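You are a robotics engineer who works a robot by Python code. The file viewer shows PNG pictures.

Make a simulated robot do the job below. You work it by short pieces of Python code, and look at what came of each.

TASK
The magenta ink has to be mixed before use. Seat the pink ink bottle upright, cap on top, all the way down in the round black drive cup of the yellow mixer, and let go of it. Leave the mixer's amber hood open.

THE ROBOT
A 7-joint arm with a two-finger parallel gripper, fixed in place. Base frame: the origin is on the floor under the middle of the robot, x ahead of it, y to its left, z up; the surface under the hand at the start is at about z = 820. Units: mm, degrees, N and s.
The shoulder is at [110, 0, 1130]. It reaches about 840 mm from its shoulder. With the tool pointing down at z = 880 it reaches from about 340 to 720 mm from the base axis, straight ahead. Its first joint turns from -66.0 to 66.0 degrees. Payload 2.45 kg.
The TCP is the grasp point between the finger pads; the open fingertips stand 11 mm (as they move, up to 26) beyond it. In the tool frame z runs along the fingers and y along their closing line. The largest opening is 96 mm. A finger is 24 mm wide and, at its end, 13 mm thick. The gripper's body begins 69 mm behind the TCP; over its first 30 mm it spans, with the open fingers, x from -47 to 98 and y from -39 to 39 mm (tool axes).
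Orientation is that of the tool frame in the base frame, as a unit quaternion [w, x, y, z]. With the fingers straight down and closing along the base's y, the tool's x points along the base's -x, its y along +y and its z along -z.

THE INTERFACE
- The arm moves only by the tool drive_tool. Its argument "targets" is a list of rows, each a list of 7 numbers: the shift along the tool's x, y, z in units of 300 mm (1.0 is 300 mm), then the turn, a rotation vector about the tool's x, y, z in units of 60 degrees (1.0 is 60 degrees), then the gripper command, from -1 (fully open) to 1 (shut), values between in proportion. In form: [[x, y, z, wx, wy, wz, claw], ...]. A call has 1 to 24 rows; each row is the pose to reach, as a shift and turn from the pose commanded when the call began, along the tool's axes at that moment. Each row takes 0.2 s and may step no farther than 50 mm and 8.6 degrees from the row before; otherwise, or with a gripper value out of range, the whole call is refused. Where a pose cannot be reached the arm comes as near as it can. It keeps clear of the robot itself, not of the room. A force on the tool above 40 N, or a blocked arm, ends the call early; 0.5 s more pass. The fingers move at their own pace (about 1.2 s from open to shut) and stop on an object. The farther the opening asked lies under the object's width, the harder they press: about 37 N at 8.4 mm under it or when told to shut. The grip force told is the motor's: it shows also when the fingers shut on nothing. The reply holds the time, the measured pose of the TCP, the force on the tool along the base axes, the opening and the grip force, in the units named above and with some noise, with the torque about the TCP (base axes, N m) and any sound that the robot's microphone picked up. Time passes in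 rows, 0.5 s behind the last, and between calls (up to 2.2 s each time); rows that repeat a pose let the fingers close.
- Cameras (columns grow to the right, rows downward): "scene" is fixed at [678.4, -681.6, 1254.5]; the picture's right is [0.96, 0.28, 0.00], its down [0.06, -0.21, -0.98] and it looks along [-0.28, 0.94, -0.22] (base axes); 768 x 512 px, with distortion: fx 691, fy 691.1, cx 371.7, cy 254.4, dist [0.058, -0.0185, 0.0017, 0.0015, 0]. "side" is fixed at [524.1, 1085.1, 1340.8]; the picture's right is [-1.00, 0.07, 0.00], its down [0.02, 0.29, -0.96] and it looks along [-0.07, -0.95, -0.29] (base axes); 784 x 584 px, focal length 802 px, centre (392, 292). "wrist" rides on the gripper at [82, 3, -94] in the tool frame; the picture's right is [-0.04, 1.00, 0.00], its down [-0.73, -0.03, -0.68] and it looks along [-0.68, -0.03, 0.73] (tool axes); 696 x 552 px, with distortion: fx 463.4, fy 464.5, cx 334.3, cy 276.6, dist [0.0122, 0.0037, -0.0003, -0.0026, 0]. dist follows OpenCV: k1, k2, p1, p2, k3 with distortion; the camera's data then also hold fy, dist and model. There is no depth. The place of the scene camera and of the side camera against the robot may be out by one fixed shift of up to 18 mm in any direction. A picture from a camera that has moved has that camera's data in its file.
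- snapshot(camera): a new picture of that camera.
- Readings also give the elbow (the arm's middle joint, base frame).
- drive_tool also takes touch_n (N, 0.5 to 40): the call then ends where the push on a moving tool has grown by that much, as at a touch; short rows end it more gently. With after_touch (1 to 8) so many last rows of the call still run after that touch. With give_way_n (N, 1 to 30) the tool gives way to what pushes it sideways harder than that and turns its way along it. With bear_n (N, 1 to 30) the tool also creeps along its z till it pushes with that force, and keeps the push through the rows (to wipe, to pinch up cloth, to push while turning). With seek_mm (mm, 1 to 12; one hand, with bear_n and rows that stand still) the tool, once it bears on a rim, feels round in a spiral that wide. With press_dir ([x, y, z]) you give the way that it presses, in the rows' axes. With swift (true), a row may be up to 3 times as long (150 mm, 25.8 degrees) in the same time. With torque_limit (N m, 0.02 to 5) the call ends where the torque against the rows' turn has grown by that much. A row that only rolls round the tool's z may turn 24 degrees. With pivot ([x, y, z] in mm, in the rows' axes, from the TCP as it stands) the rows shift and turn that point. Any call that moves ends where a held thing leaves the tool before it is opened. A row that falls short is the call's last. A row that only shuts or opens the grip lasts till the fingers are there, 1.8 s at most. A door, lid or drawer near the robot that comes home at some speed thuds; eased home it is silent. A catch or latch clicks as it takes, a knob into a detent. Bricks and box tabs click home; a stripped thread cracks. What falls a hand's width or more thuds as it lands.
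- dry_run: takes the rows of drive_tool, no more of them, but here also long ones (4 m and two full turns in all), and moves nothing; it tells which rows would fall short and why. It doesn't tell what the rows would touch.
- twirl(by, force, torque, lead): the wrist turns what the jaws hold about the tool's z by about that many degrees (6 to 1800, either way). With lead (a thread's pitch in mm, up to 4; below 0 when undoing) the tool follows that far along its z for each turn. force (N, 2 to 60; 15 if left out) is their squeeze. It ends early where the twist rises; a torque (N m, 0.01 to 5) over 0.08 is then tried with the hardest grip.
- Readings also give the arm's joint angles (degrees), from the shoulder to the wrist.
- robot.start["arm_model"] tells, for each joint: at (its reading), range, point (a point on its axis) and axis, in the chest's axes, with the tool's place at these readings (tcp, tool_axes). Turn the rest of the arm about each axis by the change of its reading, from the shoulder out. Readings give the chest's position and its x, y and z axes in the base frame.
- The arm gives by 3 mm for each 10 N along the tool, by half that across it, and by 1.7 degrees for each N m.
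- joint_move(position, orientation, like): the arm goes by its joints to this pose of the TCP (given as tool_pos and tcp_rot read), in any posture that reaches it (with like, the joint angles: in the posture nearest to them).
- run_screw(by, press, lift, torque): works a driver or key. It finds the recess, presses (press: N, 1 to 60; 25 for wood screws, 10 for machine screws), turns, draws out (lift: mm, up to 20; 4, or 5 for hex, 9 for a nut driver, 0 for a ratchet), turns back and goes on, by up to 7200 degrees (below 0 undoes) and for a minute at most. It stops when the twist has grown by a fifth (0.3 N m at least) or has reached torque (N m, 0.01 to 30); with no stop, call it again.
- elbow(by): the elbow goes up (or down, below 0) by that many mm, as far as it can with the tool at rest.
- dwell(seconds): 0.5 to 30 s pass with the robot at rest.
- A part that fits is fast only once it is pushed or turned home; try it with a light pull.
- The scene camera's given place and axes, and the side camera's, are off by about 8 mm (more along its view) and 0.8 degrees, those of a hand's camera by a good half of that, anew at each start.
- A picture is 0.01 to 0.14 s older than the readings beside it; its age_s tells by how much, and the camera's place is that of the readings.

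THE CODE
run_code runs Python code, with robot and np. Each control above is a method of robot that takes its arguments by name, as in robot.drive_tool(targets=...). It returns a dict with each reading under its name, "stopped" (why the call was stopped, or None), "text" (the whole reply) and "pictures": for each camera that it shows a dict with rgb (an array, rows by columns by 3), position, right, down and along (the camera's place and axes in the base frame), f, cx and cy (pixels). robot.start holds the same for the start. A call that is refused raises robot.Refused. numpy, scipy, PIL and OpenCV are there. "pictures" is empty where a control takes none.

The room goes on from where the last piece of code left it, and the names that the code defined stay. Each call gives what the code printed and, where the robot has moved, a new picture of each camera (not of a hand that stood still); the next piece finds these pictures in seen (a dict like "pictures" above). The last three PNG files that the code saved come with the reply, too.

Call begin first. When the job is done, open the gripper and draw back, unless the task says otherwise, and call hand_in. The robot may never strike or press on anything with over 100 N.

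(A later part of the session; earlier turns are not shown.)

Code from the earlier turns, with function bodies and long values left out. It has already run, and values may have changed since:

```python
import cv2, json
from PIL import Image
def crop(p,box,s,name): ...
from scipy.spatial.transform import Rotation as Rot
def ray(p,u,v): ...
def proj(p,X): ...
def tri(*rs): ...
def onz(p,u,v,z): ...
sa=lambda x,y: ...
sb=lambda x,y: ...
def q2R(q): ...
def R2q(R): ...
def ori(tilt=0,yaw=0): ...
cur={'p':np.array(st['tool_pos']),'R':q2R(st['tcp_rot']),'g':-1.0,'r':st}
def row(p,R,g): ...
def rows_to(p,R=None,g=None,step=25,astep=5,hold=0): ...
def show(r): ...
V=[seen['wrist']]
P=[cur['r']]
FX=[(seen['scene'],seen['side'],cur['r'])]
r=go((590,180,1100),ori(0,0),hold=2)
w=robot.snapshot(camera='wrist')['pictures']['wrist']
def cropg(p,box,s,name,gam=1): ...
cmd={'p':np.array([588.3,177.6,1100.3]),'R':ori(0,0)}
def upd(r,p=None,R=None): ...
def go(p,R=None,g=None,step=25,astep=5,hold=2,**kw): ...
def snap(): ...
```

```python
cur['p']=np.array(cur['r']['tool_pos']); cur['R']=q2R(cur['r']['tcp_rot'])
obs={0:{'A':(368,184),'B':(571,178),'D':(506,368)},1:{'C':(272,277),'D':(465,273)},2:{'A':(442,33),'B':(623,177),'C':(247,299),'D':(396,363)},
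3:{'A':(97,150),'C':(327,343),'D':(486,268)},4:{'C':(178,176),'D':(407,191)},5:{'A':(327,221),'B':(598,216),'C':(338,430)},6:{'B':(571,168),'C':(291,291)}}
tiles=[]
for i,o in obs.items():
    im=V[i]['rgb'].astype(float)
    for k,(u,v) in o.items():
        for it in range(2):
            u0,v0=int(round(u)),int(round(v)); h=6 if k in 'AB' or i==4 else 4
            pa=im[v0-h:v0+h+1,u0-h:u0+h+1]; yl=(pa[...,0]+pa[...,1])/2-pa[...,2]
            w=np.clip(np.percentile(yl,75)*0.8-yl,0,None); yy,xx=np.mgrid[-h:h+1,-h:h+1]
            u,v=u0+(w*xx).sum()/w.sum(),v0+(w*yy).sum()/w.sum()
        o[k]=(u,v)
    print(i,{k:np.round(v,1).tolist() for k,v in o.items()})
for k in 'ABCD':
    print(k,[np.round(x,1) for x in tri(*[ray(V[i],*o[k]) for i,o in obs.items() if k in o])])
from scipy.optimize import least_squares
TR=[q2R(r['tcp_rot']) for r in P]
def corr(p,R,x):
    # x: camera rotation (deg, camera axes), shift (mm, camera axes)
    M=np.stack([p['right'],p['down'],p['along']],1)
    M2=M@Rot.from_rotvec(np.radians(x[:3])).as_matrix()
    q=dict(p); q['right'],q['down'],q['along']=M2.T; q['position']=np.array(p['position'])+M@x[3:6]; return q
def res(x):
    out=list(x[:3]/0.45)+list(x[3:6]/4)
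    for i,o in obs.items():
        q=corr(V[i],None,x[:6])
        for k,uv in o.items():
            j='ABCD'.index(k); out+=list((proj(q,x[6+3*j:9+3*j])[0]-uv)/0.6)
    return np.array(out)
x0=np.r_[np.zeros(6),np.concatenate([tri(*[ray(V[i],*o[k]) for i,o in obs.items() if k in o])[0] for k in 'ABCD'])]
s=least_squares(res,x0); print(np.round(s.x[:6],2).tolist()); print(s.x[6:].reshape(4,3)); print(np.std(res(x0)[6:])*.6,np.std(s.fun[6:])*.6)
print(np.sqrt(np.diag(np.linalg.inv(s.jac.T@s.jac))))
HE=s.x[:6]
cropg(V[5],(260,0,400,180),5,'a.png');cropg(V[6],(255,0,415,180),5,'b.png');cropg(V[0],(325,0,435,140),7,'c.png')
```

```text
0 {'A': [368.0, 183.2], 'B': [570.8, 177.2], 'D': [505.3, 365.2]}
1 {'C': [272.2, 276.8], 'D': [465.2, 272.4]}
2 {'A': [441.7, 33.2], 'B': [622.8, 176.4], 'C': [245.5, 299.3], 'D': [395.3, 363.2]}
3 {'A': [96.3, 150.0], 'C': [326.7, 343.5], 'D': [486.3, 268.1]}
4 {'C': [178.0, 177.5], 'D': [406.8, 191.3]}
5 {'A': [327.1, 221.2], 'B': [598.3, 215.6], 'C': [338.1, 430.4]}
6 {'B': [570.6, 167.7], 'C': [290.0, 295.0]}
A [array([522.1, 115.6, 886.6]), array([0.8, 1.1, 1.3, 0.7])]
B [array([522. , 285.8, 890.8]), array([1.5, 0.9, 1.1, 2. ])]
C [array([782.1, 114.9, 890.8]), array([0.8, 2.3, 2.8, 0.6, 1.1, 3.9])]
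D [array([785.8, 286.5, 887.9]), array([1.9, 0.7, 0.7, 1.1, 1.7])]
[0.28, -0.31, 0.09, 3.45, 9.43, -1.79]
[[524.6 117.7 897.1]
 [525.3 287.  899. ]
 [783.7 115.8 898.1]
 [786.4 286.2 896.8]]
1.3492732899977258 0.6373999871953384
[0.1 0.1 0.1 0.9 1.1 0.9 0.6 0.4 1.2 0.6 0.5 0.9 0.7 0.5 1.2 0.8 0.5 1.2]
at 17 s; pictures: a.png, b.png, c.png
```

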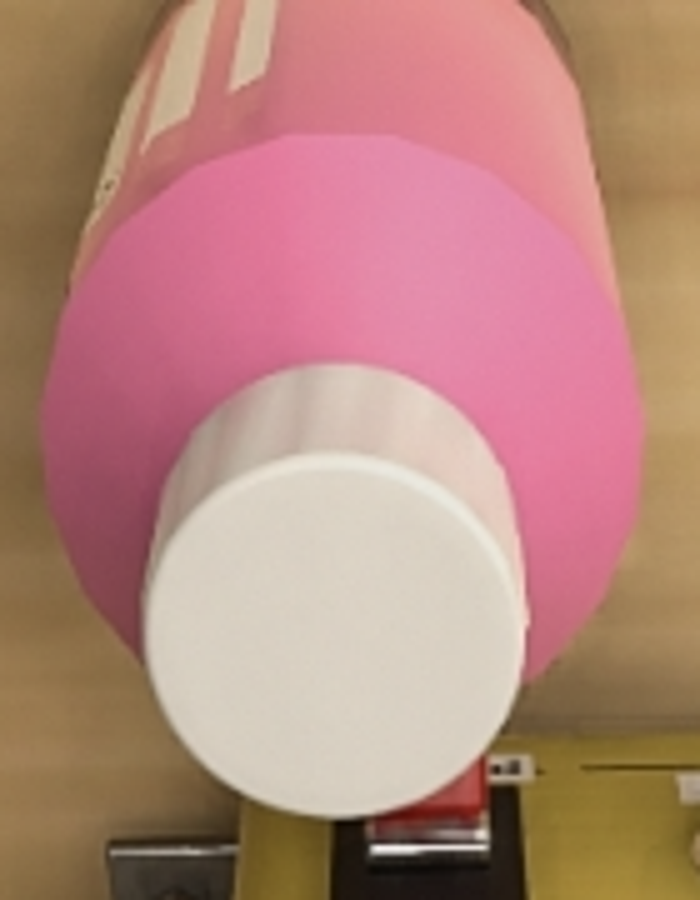

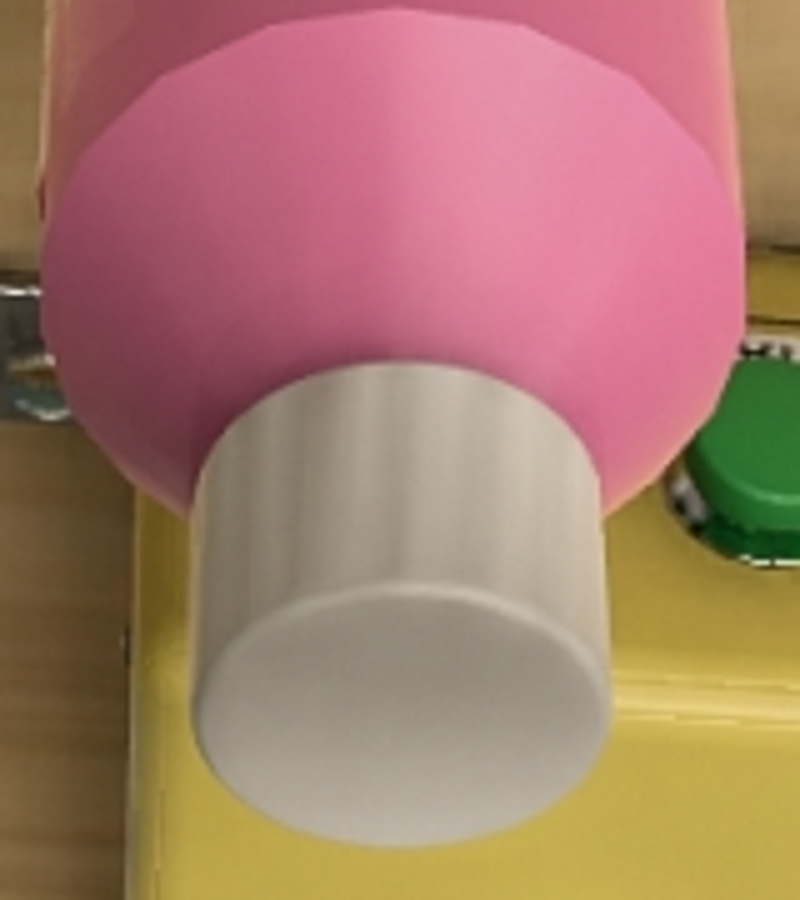

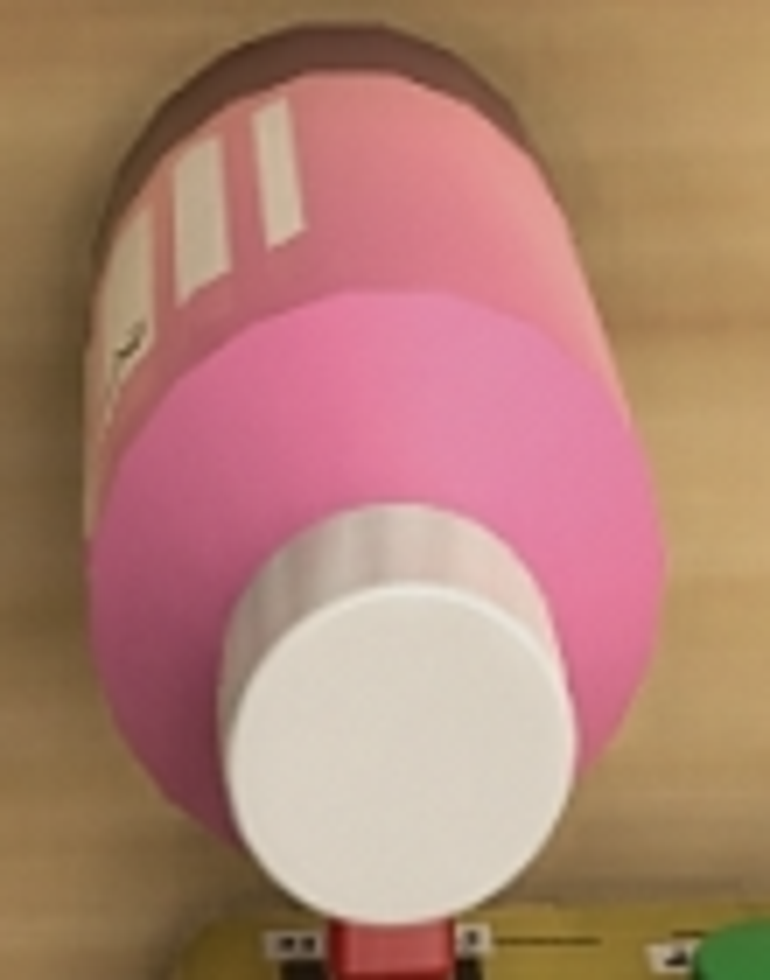

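```python
del obs[0]['D']; del obs[6]['C']; obs[2]['C']=(246.6,298.8); obs[4]['C']=(177.7,175.7)
f=lambda x0,y0,s,pts:[(x0+(x+.5)/s-.5,y0+(y+.5)/s-.5) for x,y in pts]
circ={'cap':{5:f(260,0,5,[(335,453),(144,630),(525,635),(335,818),(200,503),(470,505),(200,767),(470,765)]),
 6:f(255,0,5,[(402,583),(193,712),(611,712),(400,847),(255,620),(550,622),(255,808),(548,808)]),
 0:f(325,0,7,[(403,582),(225,760),(577,745),(395,925),(280,632),(525,628),(275,875),(525,872)])},
 'sh':{5:f(260,0,5,[(340,133),(42,430),(645,440),(190,175),(500,175),(90,590),(600,600)]),6:f(255,0,5,[(400,9),(40,285),(746,280),(165,77),(630,76),(130,480),(690,450)]),0:f(325,0,7,[(385,290),(88,590),(665,560),(170,385),(590,365),(160,785)])},
 'in':{1:f(290,90,6,[(520,379),(186,660),(834,630),(500,925),(290,465),(740,450),(280,850),(740,840)])}}
# the far half of the cup's outer rim, from the dark/yellow edge
def edgepts(i,c,angs,r0,r1):
    g=V[i]['rgb'].astype(np.float32)[...,:2].mean(2); out=[]
    for a in np.radians(angs):
        rr=np.arange(r0,r1,.25); xs=(c[0]+rr*np.cos(a)).astype(np.float32); ys=(c[1]+rr*np.sin(a)).astype(np.float32)
        pr=cv2.remap(g,xs[None],ys[None],cv2.INTER_LINEAR)[0]; j=np.argmax(pr>90)
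        if j>0: out.append((xs[j],ys[j]))
    return out
circ['out']={1:edgepts(1,(375,198),range(0,181,12),30,75),2:edgepts(2,(409,307),range(0,181,12),20,65),3:edgepts(3,(321,277),range(0,181,12),20,68),5:edgepts(5,(448,419),[0,10,20,170,180],15,60),4:edgepts(4,(311,169),[0,8,16,172,180],30,95),0:edgepts(0,(457,342),[0,15,30,45,135,150,165,180],10,50)}
circ['out'][1]+=f(290,90,6,[(530,316),(250,415),(780,400)])
def unpack(x):
    b=x[18:]; return {'cap':(b[0],b[1],b[2],b[3]),'sh':(b[0],b[1],b[4],b[5]),'out':(b[6],b[7],b[8],b[9]),'in':(b[6],b[7],b[8],b[10])}
th=np.linspace(0,2*np.pi,1440)
def cres(q,c,pts):
    uv=proj(q,np.stack([c[0]+c[3]*np.cos(th),c[1]+c[3]*np.sin(th),0*th+c[2]],1)); t=np.gradient(uv,axis=0); t/=np.linalg.norm(t,axis=1)[:,None]; out=[]
    for p in pts:
        j=np.argmin(((uv-p)**2).sum(1)); d=p-uv[j]; out.append(d[0]*t[j,1]-d[1]*t[j,0])
    return out
def res2(x):
    out=list(res(x[:18])); C=unpack(x)
    for k,vs in circ.items():
        for i,pts in vs.items(): out+=list(np.array(cres(corr(V[i],None,x[:6]),C[k],pts))/1.0)
    return np.array(out)
x0=np.r_[s.x,441,120,957,15,920,27,677,200,955,40,33]
s2=least_squares(res2,x0,loss='soft_l1',diff_step=None); HE=s2.x[:6]
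print(np.round(HE,2).tolist()); print(s2.x[6:18].reshape(4,3)); print({k:np.round(v,1).tolist() for k,v in unpack(s2.x).items()}); print(np.std(s2.fun[6:]))
print(np.sqrt(np.diag(np.linalg.inv(s2.jac.T@s2.jac))))
C=unpack(s2.x)
q=corr(V[1],None,HE)
for z in range(895,921,3): print(z,np.round(cres(q,(C['in'][0],C['in'][1],z,C['in'][3]),f(290,90,6,[(480,679),(690,580),(745,520),(300,610)])),1))
q=corr(V[0],None,HE)
for z in range(810,831,3): print(z,np.round(cres(q,(C['sh'][0],C['sh'][1],z,C['sh'][3]),f(325,0,7,[(335,22),(190,75),(470,70)])),1))
```

```text
[-0.07, -0.62, -0.01, 5.62, 6.37, -1.36]
[[524.3 117.9 895.8]
 [525.3 286.9 897.4]
 [784.3 115.8 896. ]
 [786.4 286.1 895.8]]
{'cap': [433.3, 123.1, 958.8, 15.5], 'sh': [433.3, 123.1, 921.8, 27.9], 'out': [671.0, 201.5, 955.0, 40.3], 'in': [671.0, 201.5, 955.0, 33.4]}
1.0757641549726877
[0.1 0.1 0.1 0.7 1.2 1.1 0.6 0.5 1.3 0.6 0.6 1.1 1.1 0.5 1.6 0.9 0.5 1.3
 0.7 0.5 0.8 0.2 0.7 0.2 0.4 0.4 1.2 0.2 0.3]
895 [-8.  -5.3 -5.6 -4.5]
898 [-5.9 -3.5 -4.1 -2.7]
901 [-3.7 -1.6 -2.6 -0.9]
904 [-1.4  0.2 -1.1  0.9]
907 [0.8 2.1 0.3 2.7]
910 [3.1 3.9 1.7 4.5]
913 [5.4 5.8 3.  6.2]
916 [7.8 7.6 4.3 7.9]
919 [10.1  9.3  5.5  9.5]
810 [5.  3.6 3.4]
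813 [4.1 2.9 2.9]
816 [3.2 2.1 2.4]
819 [2.3 1.4 1.9]
822 [1.3 0.6 1.4]
825 [ 0.3 -0.2  0.8]
828 [-0.6 -1.   0.2]
at 17 s; pictures: none, as the robot has not moved
```

```python
B=np.array([433.3,123.1]); CU=np.array([671,201.5])
seq=[((*B,1000),ori(28,12)),((*B,950),ori(28,12)),((*B,905),ori(28,12)),((*B,960),ori(28,12)),((*B,1050),ori(28,12)),((550,165,1055),ori(28,6)),((*CU,1055),ori(28,0)),((*CU,985),ori(28,0))]
print(robot.dry_run(targets=[[float(x) for x in row(p,R,-1)] for p,R in seq])['text'])
go((*B,1000),ori(28,12),step=12,astep=3)
go((*B,960),ori(28,12),step=10,astep=3); w=snap()
cropg(w,(90,150,600,400),2,'a.png',.7)
```

```text
every row is in reach
{'t': 18.2, 'stopped': None, 'tool_pos': [433.4, 122.4, 1001.2], 'tcp_rot': [0.241, -0.1, 0.965, 0.024], 'force': [-0.8, 0.3, 0.0], 'ft_torque': [-0.04, 0.02, 0.04], 'finger_gap': 96.0, 'grasp_force': 0.0, 'joint angles': [-7.4, 10.6, 18.3, 142.2, -88.5, 9.3, 99.0]} toolz [0.46, 0.095, -0.883]
{'t': 19.7, 'stopped': None, 'tool_pos': [434.7, 122.6, 962.1], 'tcp_rot': [0.241, -0.1, 0.965, 0.024], 'force': [0.2, 0.1, 0.4], 'ft_torque': [0.05, -0.02, -0.01], 'finger_gap': 96.0, 'grasp_force': 0.1, 'joint angles': [-1.5, 20.0, 25.2, 143.5, -124.5, 17.0, 133.8]} toolz [0.46, 0.095, -0.883]
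at 20 s; pictures: scene, wrist, side, w7.png, a.png
```

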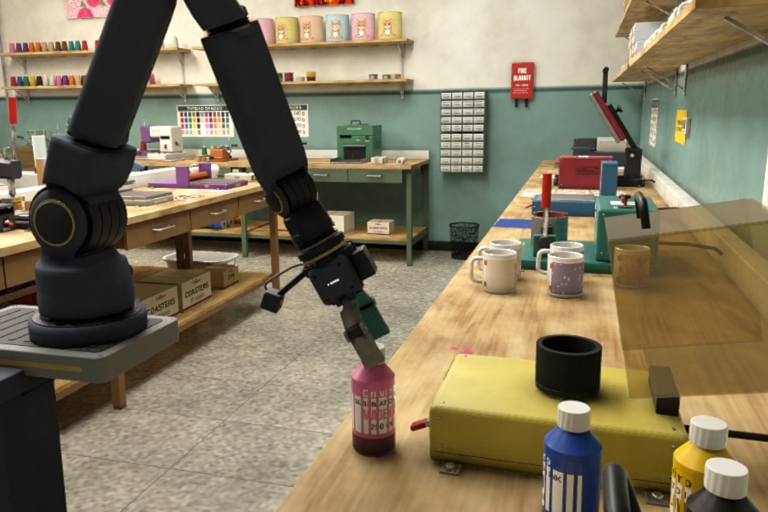

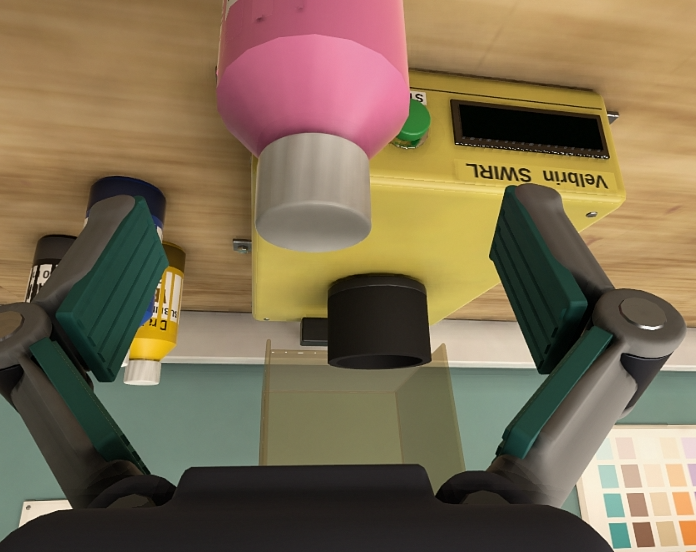

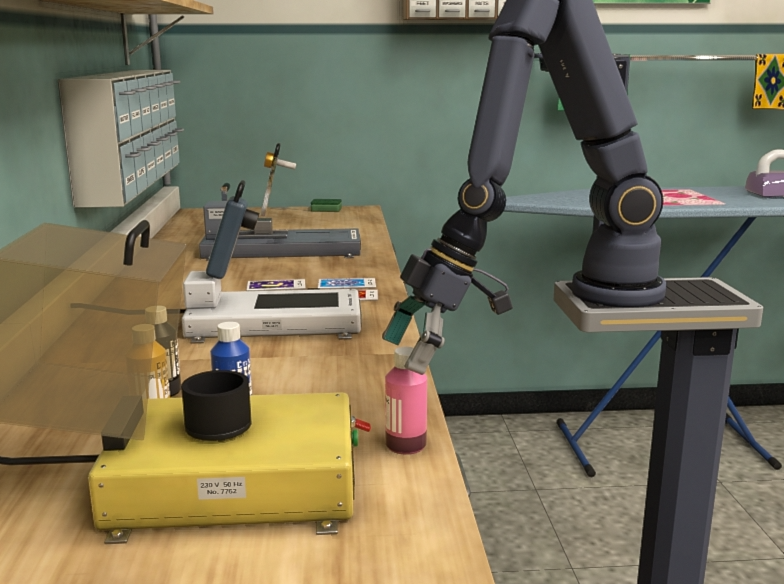

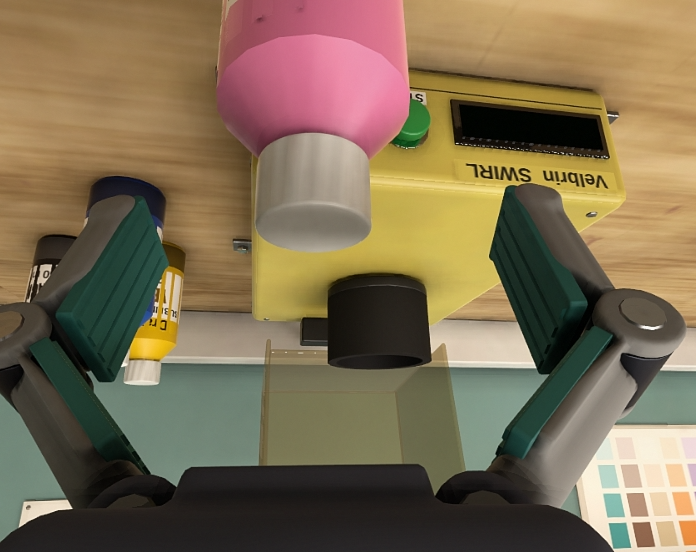

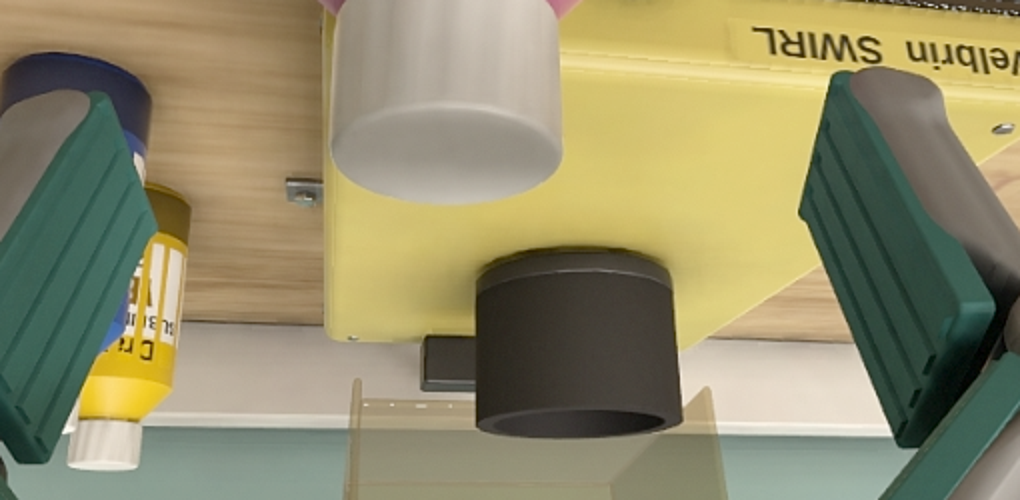

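```python
TR=[q2R(r['tcp_rot']) for r in P]
fp=[(f(90,150,2,[(106,95)])[0],f(90,150,2,[(832,74)])[0]),(f(90,150,2,[(157,228)])[0],f(90,150,2,[(798,214)])[0]),(f(90,150,2,[(49,461)])[0],f(90,150,2,[(898,445)])[0])]
def toolcam(i,x):
    q=corr(V[i],None,x); R=TR[i].inv(); 
    for k in ['right','down','along']: q[k]=R.apply(q[k])
    q['position']=R.apply(q['position']-np.array(P[i]['tool_pos'])); return q
def fing(x):
    q=toolcam(7,x); out=[]
    for l,r_ in fp:
        o,d=ray(q,*l); a=o+d*(-48-o[1])/d[1]; o,d=ray(q,*r_); b=o+d*(48-o[1])/d[1]; out.append((a,b))
    return out
for x in [np.zeros(6),HE]:
    print(toolcam(7,x)['position']); print(fing(x))
q=corr(V[7],None,HE); print(proj(q,[[*B,958.8],P[7]['tool_pos']]))
circ['cap'][7]=f(90,150,2,[(332,152),(563,150),(447,204),(447,103),(365,188),(530,186)])
circ['sh'][7]=[(314,34),(217,92),(410,98)]
obs[7]={'B':(591.5,214),'C':(266,318.7)}
def res3(x):
    q=toolcam(7,x[:6]); out=list(res2(x[:29]))
    for j,(l,r_) in enumerate(fp):
        a,c=x[29+2*j:31+2*j]
        out+=list((proj(q,[[a,-48,c],[a,48,c]])-np.array([l,r_])).ravel()/0.5)
    return np.array(out)
x0=np.r_[s2.x,np.concatenate([((a+b)/2)[[0,2]] for a,b in fing(HE)])]
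s3=least_squares(res3,x0,loss='soft_l1'); HE3=s3.x[:6]
print(np.round(HE3,2).tolist()); print(s3.x[6:18].reshape(4,3)); print({k:np.round(v,1).tolist() for k,v in unpack(s3.x).items()}); print(np.std(s3.fun[6:])); print(s3.x[29:],s3.fun[-12:])
```

```text
[ 81.3   5.6 -92.7]
[(array([ 15.2, -48. ,  11.9]), array([13.8, 48. , 13.3])), (array([ -8.3, -48. ,  12. ]), array([-10.3,  48. ,  13.3])), (array([ -5.6, -48. , -31.1]), array([ -7.1,  48. , -30.6]))]
[ 77.4  11.1 -98. ]
[(array([  6.5, -48. ,  14. ]), array([16.3, 48. , -2.4])), (array([-18.4, -48. ,  13.7]), array([-5.8, 48. , -2. ])), (array([-16.2, -48. , -32. ]), array([ -2.1,  48. , -42.2]))]
[[313.1 227.5]
 [310.7 240.7]]
[-0.17, -0.1, -0.21, 0.93, 7.35, 0.82]
[[526.6 115.8 896.5]
 [526.8 285.2 898. ]
 [783.6 115.8 898.7]
 [785.4 284.2 898.5]]
{'cap': [434.7, 120.1, 960.4, 15.3], 'sh': [434.7, 120.1, 923.5, 27.5], 'out': [671.5, 199.3, 957.2, 39.8], 'in': [671.5, 199.3, 957.2, 33.0]}
1.2746379976432805
[  8.3   7.9 -15.5   7.9 -12.7 -35.4] [ 0.2  0.2  0.2 -0.3  0.1  1.3  0.1 -1.3 -1.1  0.2 -2.9 -0.2]
at 20 s; pictures: none, as the robot has not moved
```

```python
HE=HE3; C=unpack(s3.x); B=np.array(C['cap'][:2]); CU=np.array(C['in'][:2])
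r=go((B[0]-0.5,B[1],906),ori(28,12),step=5,touch_n=5,hold=3); w=snap()
```

```text
{'t': 22.7, 'stopped': None, 'tool_pos': [435.8, 120.5, 908.3], 'tcp_rot': [0.241, -0.1, 0.965, 0.024], 'force': [-1.4, -0.6, -0.2], 'ft_torque': [0.01, 0.0, -0.01], 'finger_gap': 96.0, 'grasp_force': 0.1, 'joint angles': [3.2, 34.7, 29.5, 143.3, -139.2, 30.1, 144.2]} toolz [0.46, 0.095, -0.883]
at 23 s; pictures: scene, wrist, side, w8.png
```

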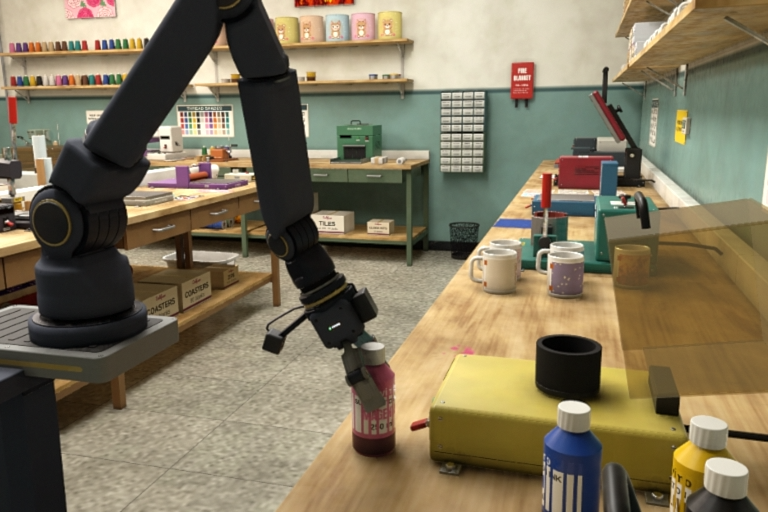

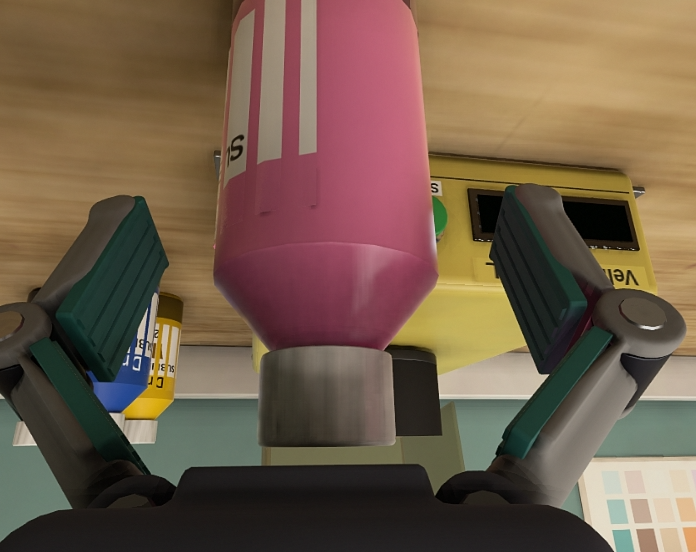

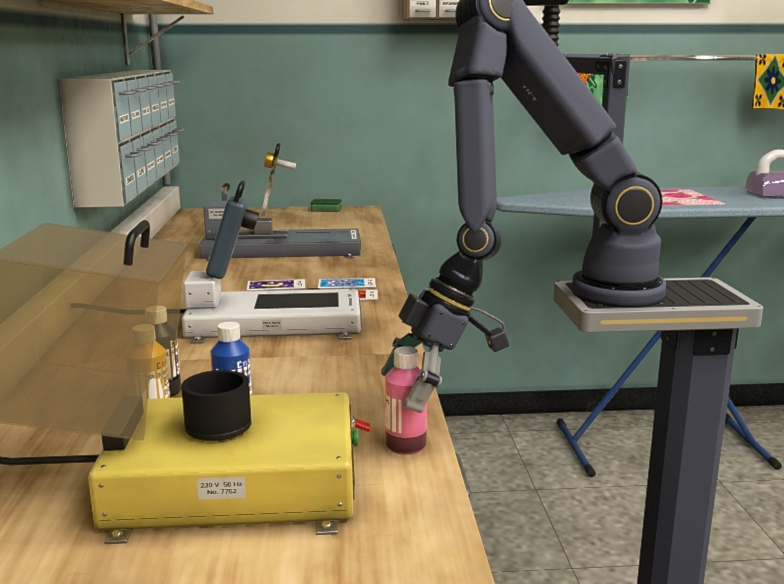

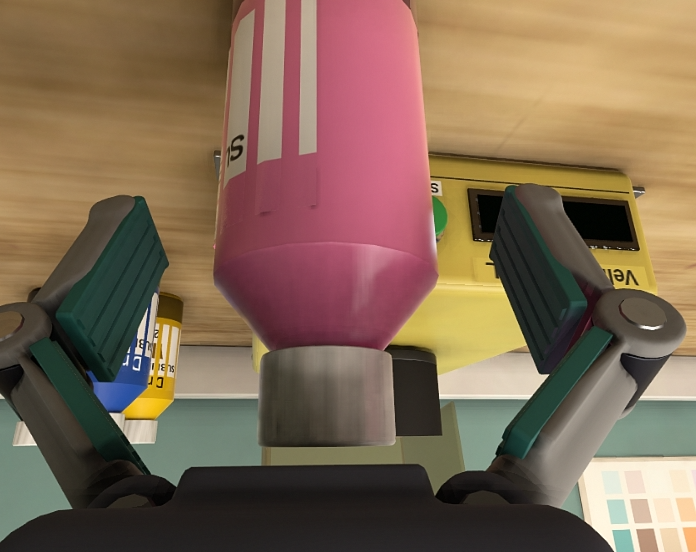

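```python
gg=lambda mm:1-2*mm/96
def grip(seq):
    r=robot.drive_tool(targets=[[0,0,0,0,0,0,float(gg(m))] for m in seq]); cur['g']=gg(seq[-1]); upd(r,cur['p'],cur['R']); show(r); return r
F0=robot.dwell(seconds=1); print(F0['force'],F0['ft_torque'])
r=grip([80,68,62,58,55,52,49,48,48,48,48]); w=snap()
```

```text
[-0.8, 0.4, 0.7] [-0.02, -0.01, -0.01]
{'t': 27.7, 'stopped': None, 'tool_pos': [435.8, 120.6, 908.6], 'tcp_rot': [0.244, -0.1, 0.964, 0.025], 'force': [-0.9, -0.3, 0.6], 'ft_torque': [0.01, 0.07, -0.01], 'finger_gap': 55.7, 'grasp_force': 29.3, 'joint angles': [3.4, 34.8, 29.8, 143.5, -139.7, 30.7, 144.6]} toolz [0.466, 0.097, -0.88]
at 28 s; pictures: scene, wrist, side, w9.png
```

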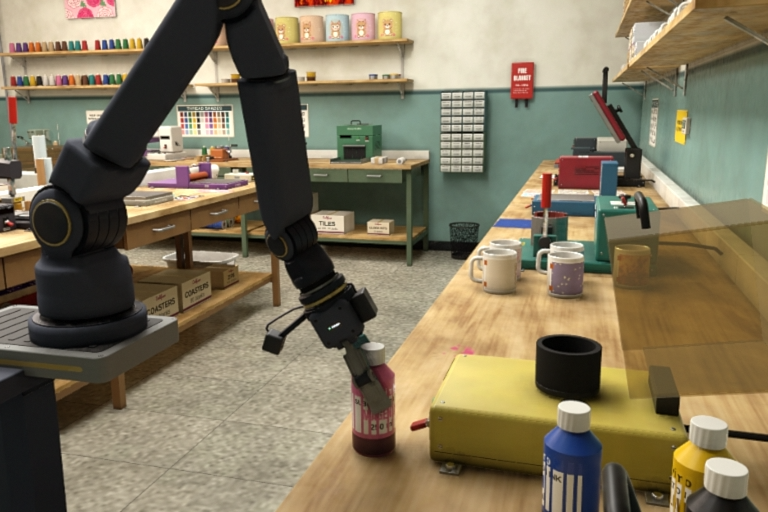

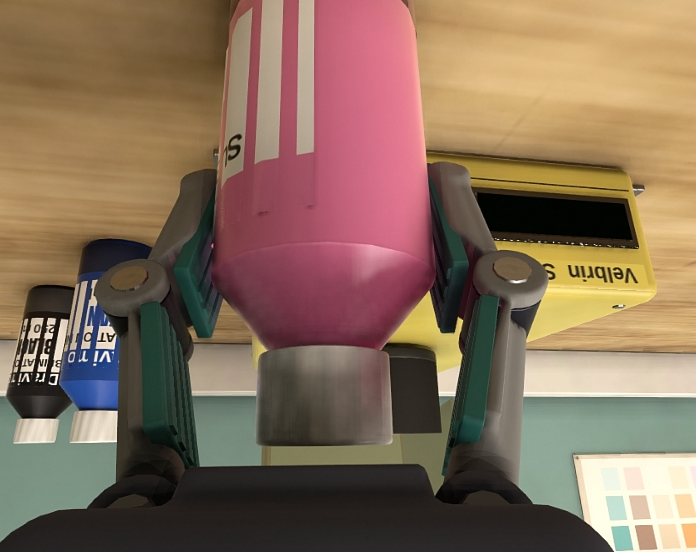

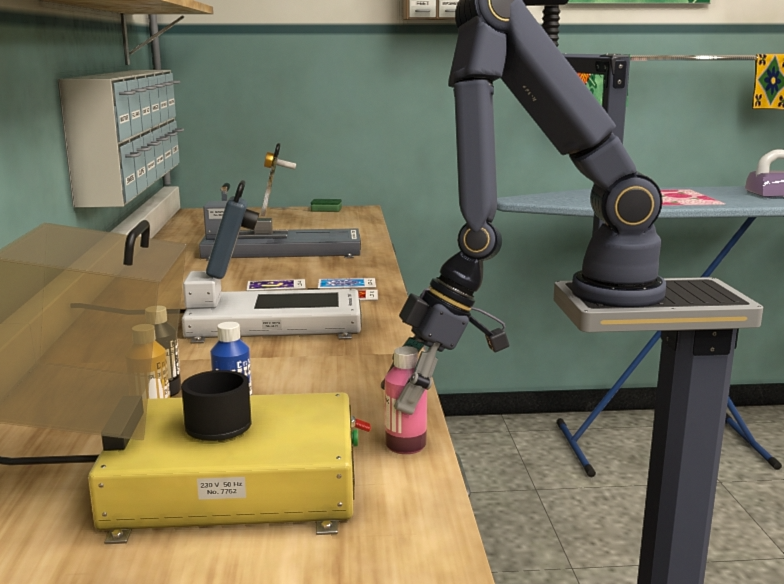

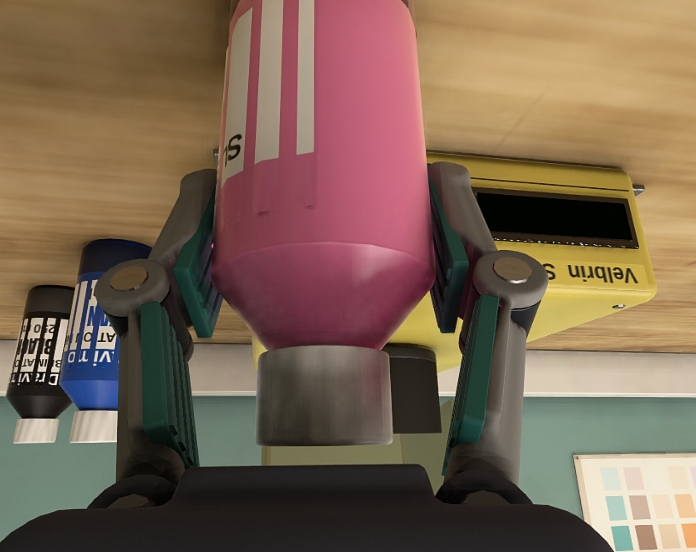

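```python
Pg=np.array(r['tool_pos']); Rg=q2R(r['tcp_rot'])
r=go((B[0]-0.5,B[1],940),step=6)
r=go((B[0]+5,B[1]+2,1065),step=9,hold=3); w=snap()
F1=robot.dwell(seconds=1); print(F1['force'],F1['ft_torque'])
```

```text
{'t': 29.4, 'stopped': None, 'tool_pos': [436.4, 119.2, 942.3], 'tcp_rot': [0.244, -0.1, 0.964, 0.025], 'force': [0.0, 0.7, -2.5], 'ft_torque': [0.01, -0.01, 0.0], 'finger_gap': 55.7, 'grasp_force': 29.1, 'joint angles': [2.8, 25.7, 29.0, 144.1, -132.9, 22.7, 139.9]} toolz [0.466, 0.097, -0.88]
{'t': 32.9, 'stopped': None, 'tool_pos': [441.1, 121.6, 1067.1], 'tcp_rot': [0.244, -0.1, 0.964, 0.025], 'force': [-0.3, 0.8, -3.3], 'ft_torque': [-0.05, -0.01, 0.04], 'finger_gap': 55.7, 'grasp_force': 29.3, 'joint angles': [5.1, -0.5, 28.7, 136.6, -19.0, 16.9, 28.8]} toolz [0.466, 0.097, -0.88]
[0.1, -0.2, -3.4] [0.0, -0.03, 0.02]
at 34 s; pictures: scene, wrist, side, w10.png
```

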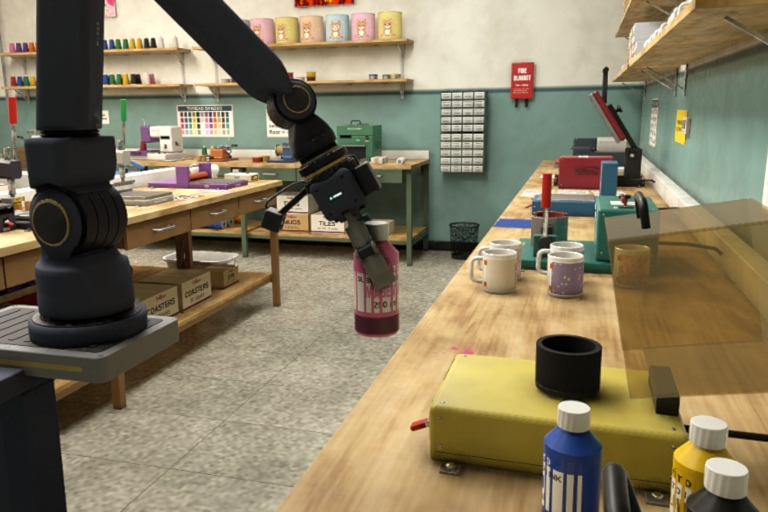

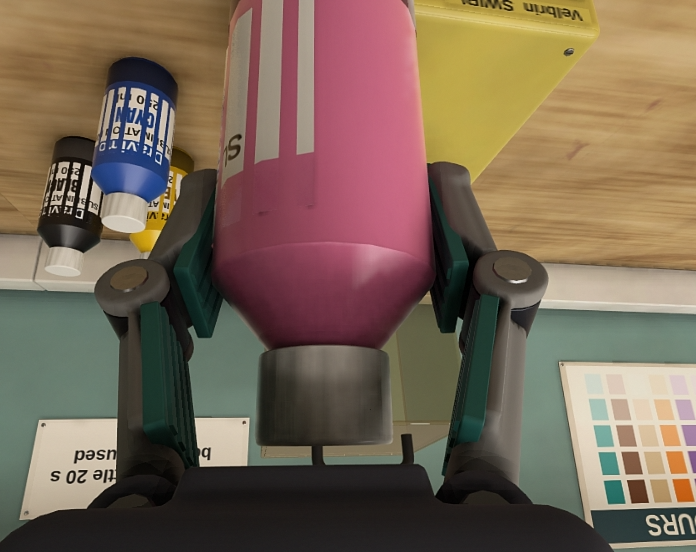

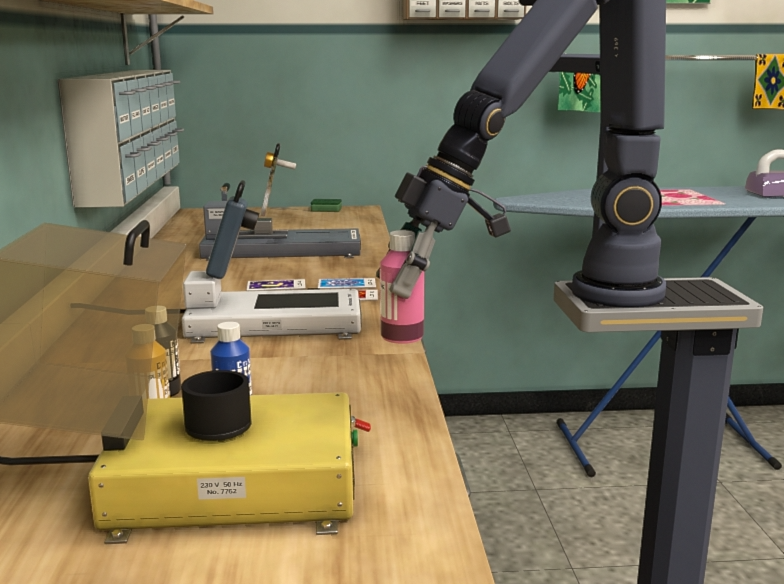

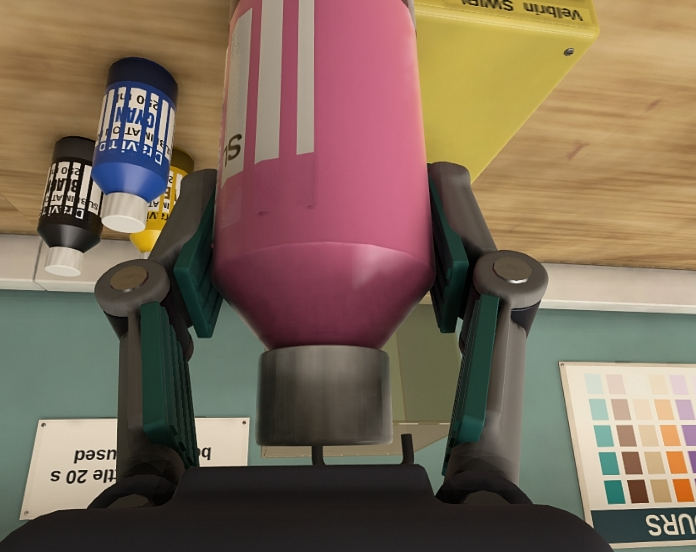

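```python
r=go((636,CU[1],1060),ori(28,0),step=12,hold=3); w=snap()
```

```text
{'t': 38.2, 'stopped': None, 'tool_pos': [637.8, 200.8, 1062.4], 'tcp_rot': [0.247, 0.001, 0.969, -0.001], 'force': [0.3, 0.3, -3.0], 'ft_torque': [-0.03, -0.01, -0.03], 'finger_gap': 55.7, 'grasp_force': 28.7, 'joint angles': [-11.5, 34.6, 20.1, 88.4, -39.7, 38.4, 53.1]} toolz [0.479, -0.002, -0.878]
at 38 s; pictures: scene, wrist, side, w11.png
```

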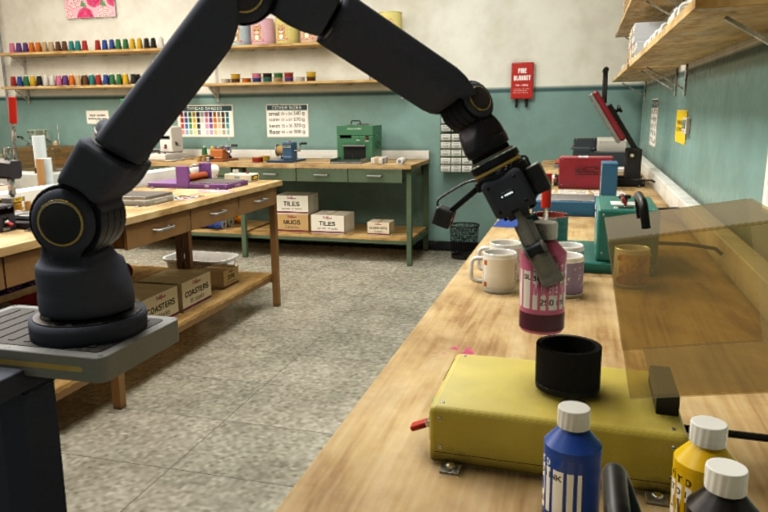

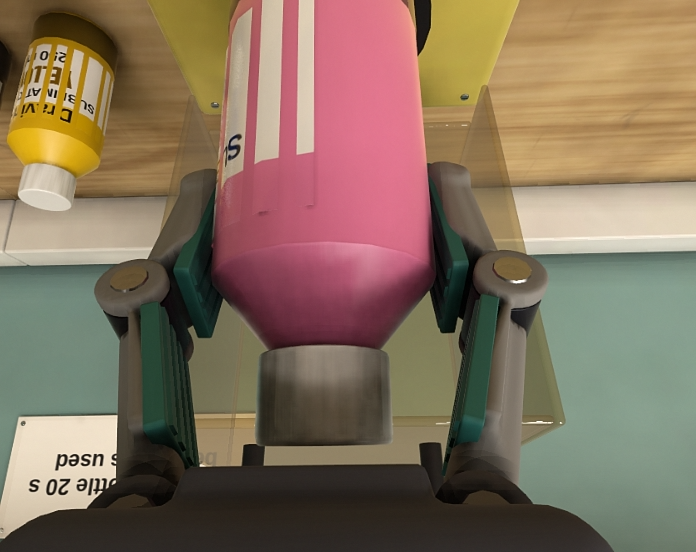

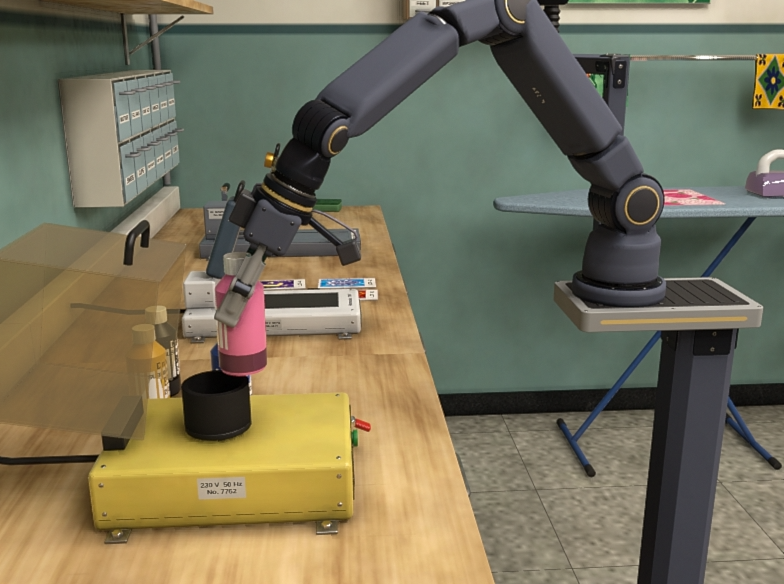

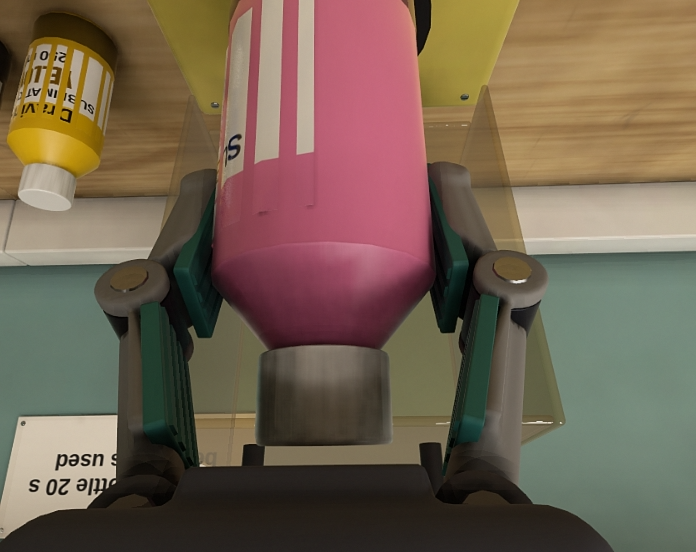

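```python
r=go((671,198.5,1051),ori(27.7,0),step=5,hold=3,touch_n=5); w=snap()
s_=robot.snapshot(camera='scene')['pictures']['scene']; d_=robot.snapshot(camera='side')['pictures']['side']
cropg(s_,(500,260,640,410),6,'a.png',.7); cropg(d_,(150,300,290,450),6,'b.png',.7)
```

```text
{'t': 40.6, 'stopped': None, 'tool_pos': [671.0, 197.1, 1052.4], 'tcp_rot': [0.243, 0.0, 0.97, -0.003], 'force': [-0.6, -0.6, -3.2], 'ft_torque': [0.01, -0.02, 0.02], 'finger_gap': 55.7, 'grasp_force': 29.1, 'joint angles': [-10.7, 40.8, 20.4, 79.3, -38.7, 41.1, 48.5]} toolz [0.471, -0.006, -0.882]
at 41 s; pictures: scene, wrist, side, w12.png, a.png, b.png
```

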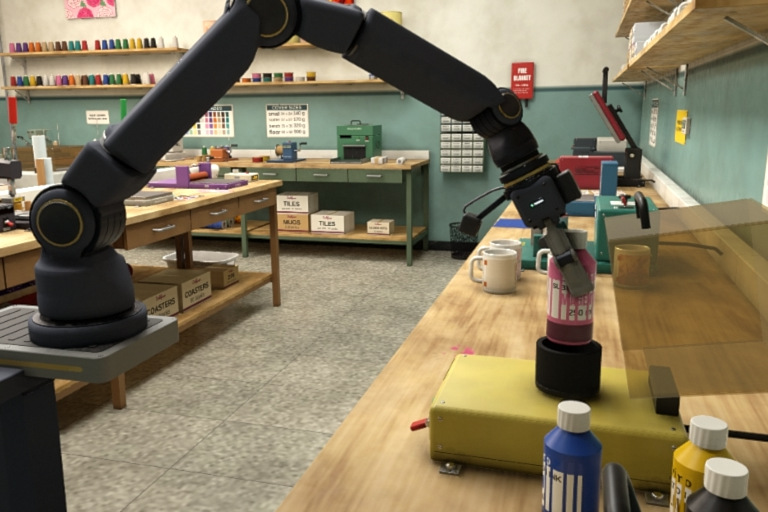

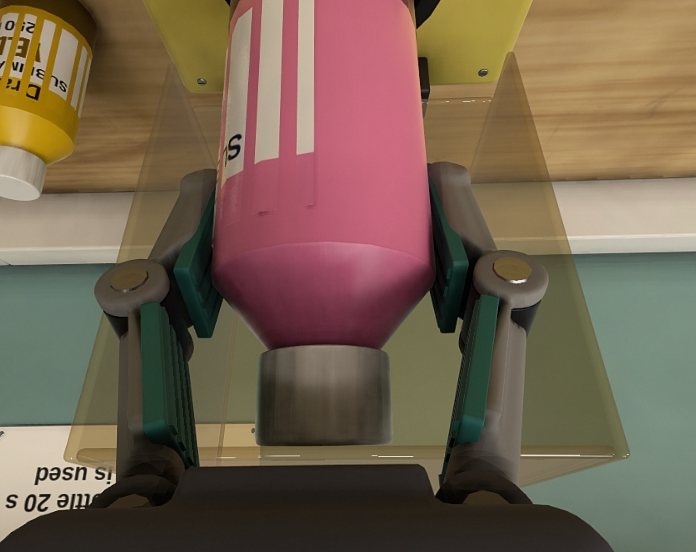

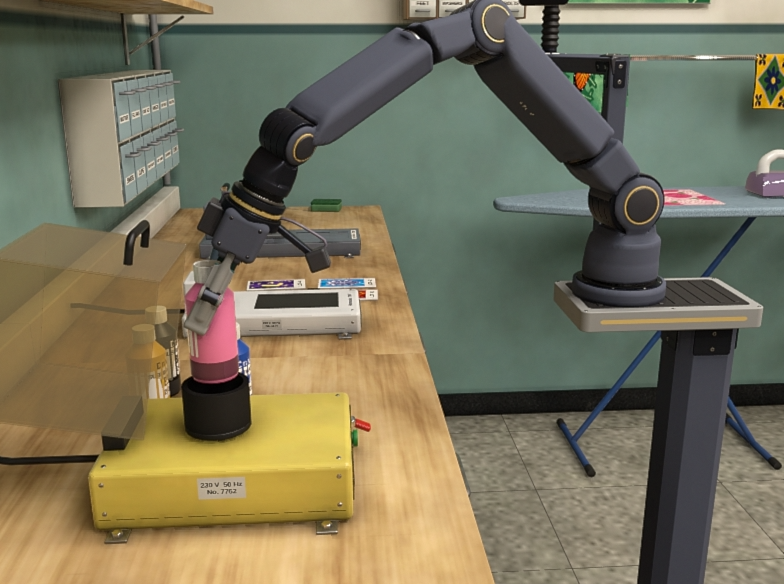

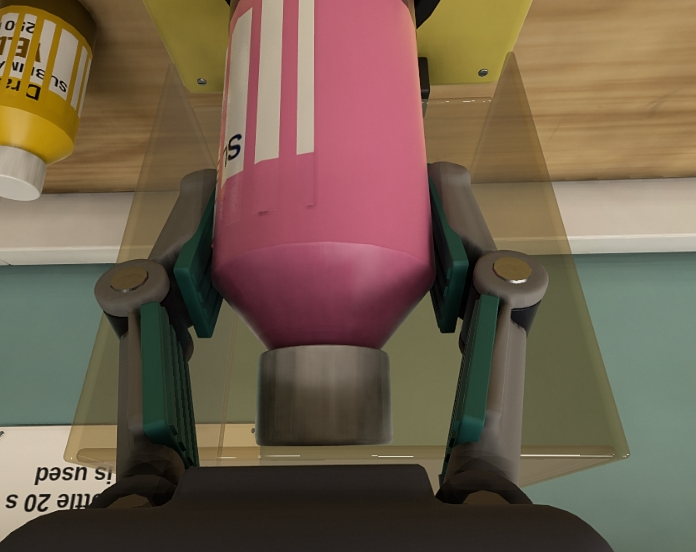

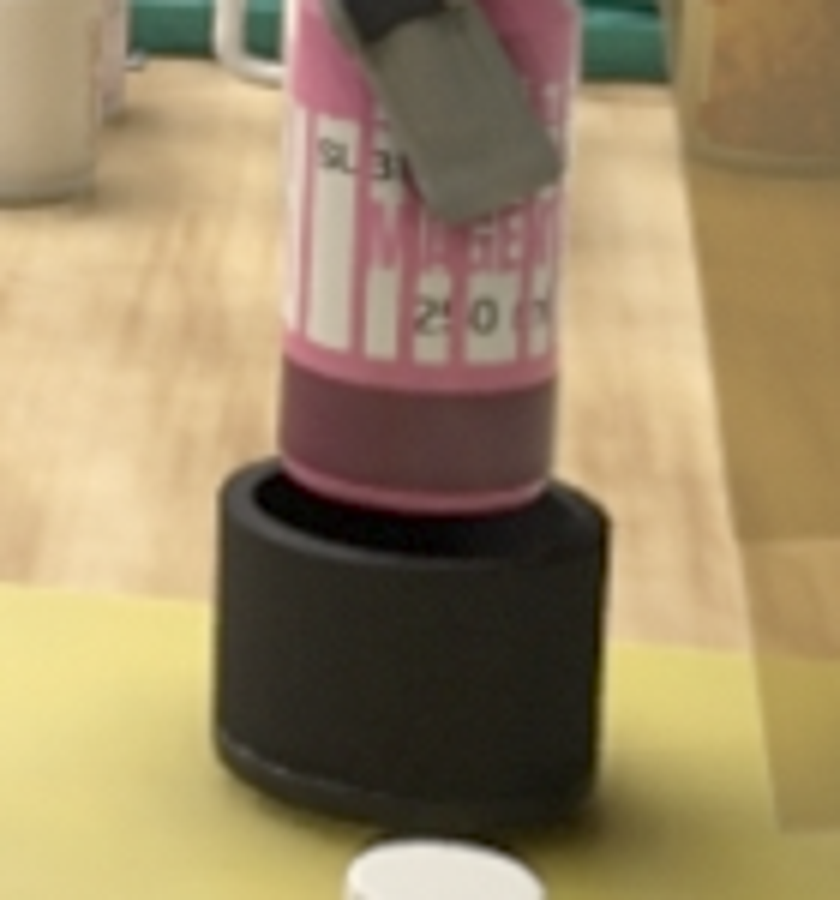

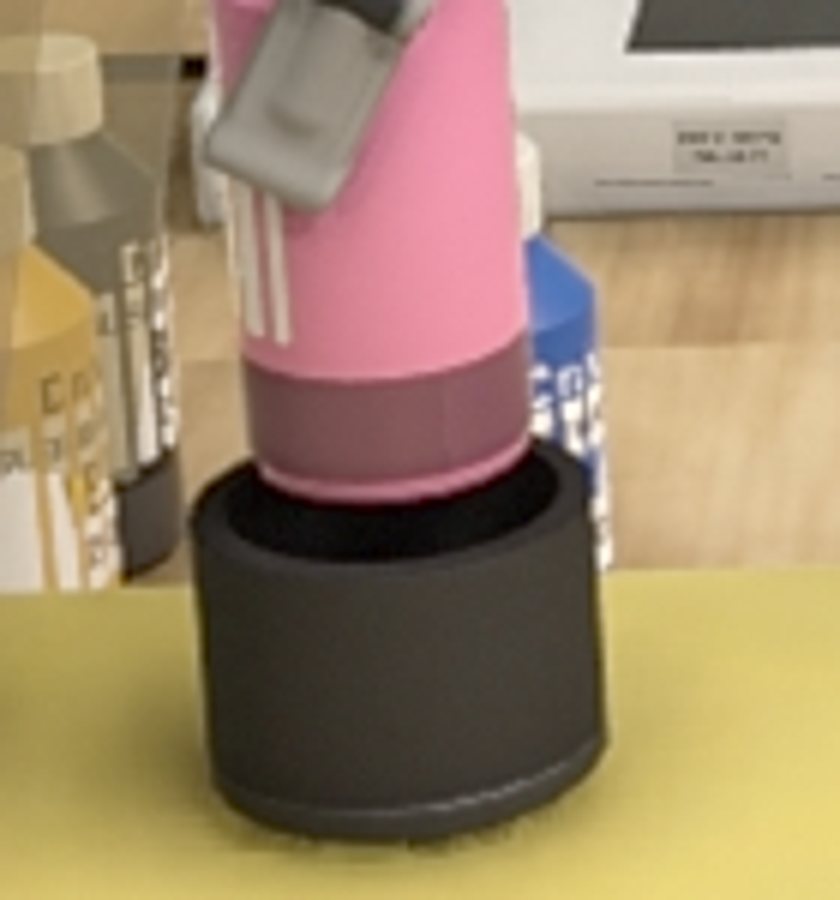

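```python
r=go((671.5,200.5,1046),step=3,hold=2,touch_n=4)
if not r['stopped']:
    r=go((671.5,200.5,1003),step=4,hold=3,touch_n=4)
```

```text
{'t': 41.6, 'stopped': None, 'tool_pos': [670.2, 200.0, 1047.7], 'tcp_rot': [0.243, 0.0, 0.97, -0.003], 'force': [-1.1, 0.3, -2.2], 'ft_torque': [0.02, -0.04, 0.0], 'finger_gap': 55.7, 'grasp_force': 29.2, 'joint angles': [-11.2, 41.3, 20.0, 79.3, -39.0, 40.7, 49.1]} toolz [0.471, -0.006, -0.882]
{'t': 44.8, 'stopped': None, 'tool_pos': [672.3, 199.9, 1005.9], 'tcp_rot': [0.243, 0.0, 0.97, -0.003], 'force': [-0.3, -0.1, -2.4], 'ft_torque': [-0.02, -0.05, -0.03], 'finger_gap': 55.7, 'grasp_force': 29.1, 'joint angles': [-13.1, 44.7, 16.7, 81.4, -41.5, 35.1, 52.9]} toolz [0.471, -0.006, -0.882]
at 45 s; pictures: scene, wrist, side
```

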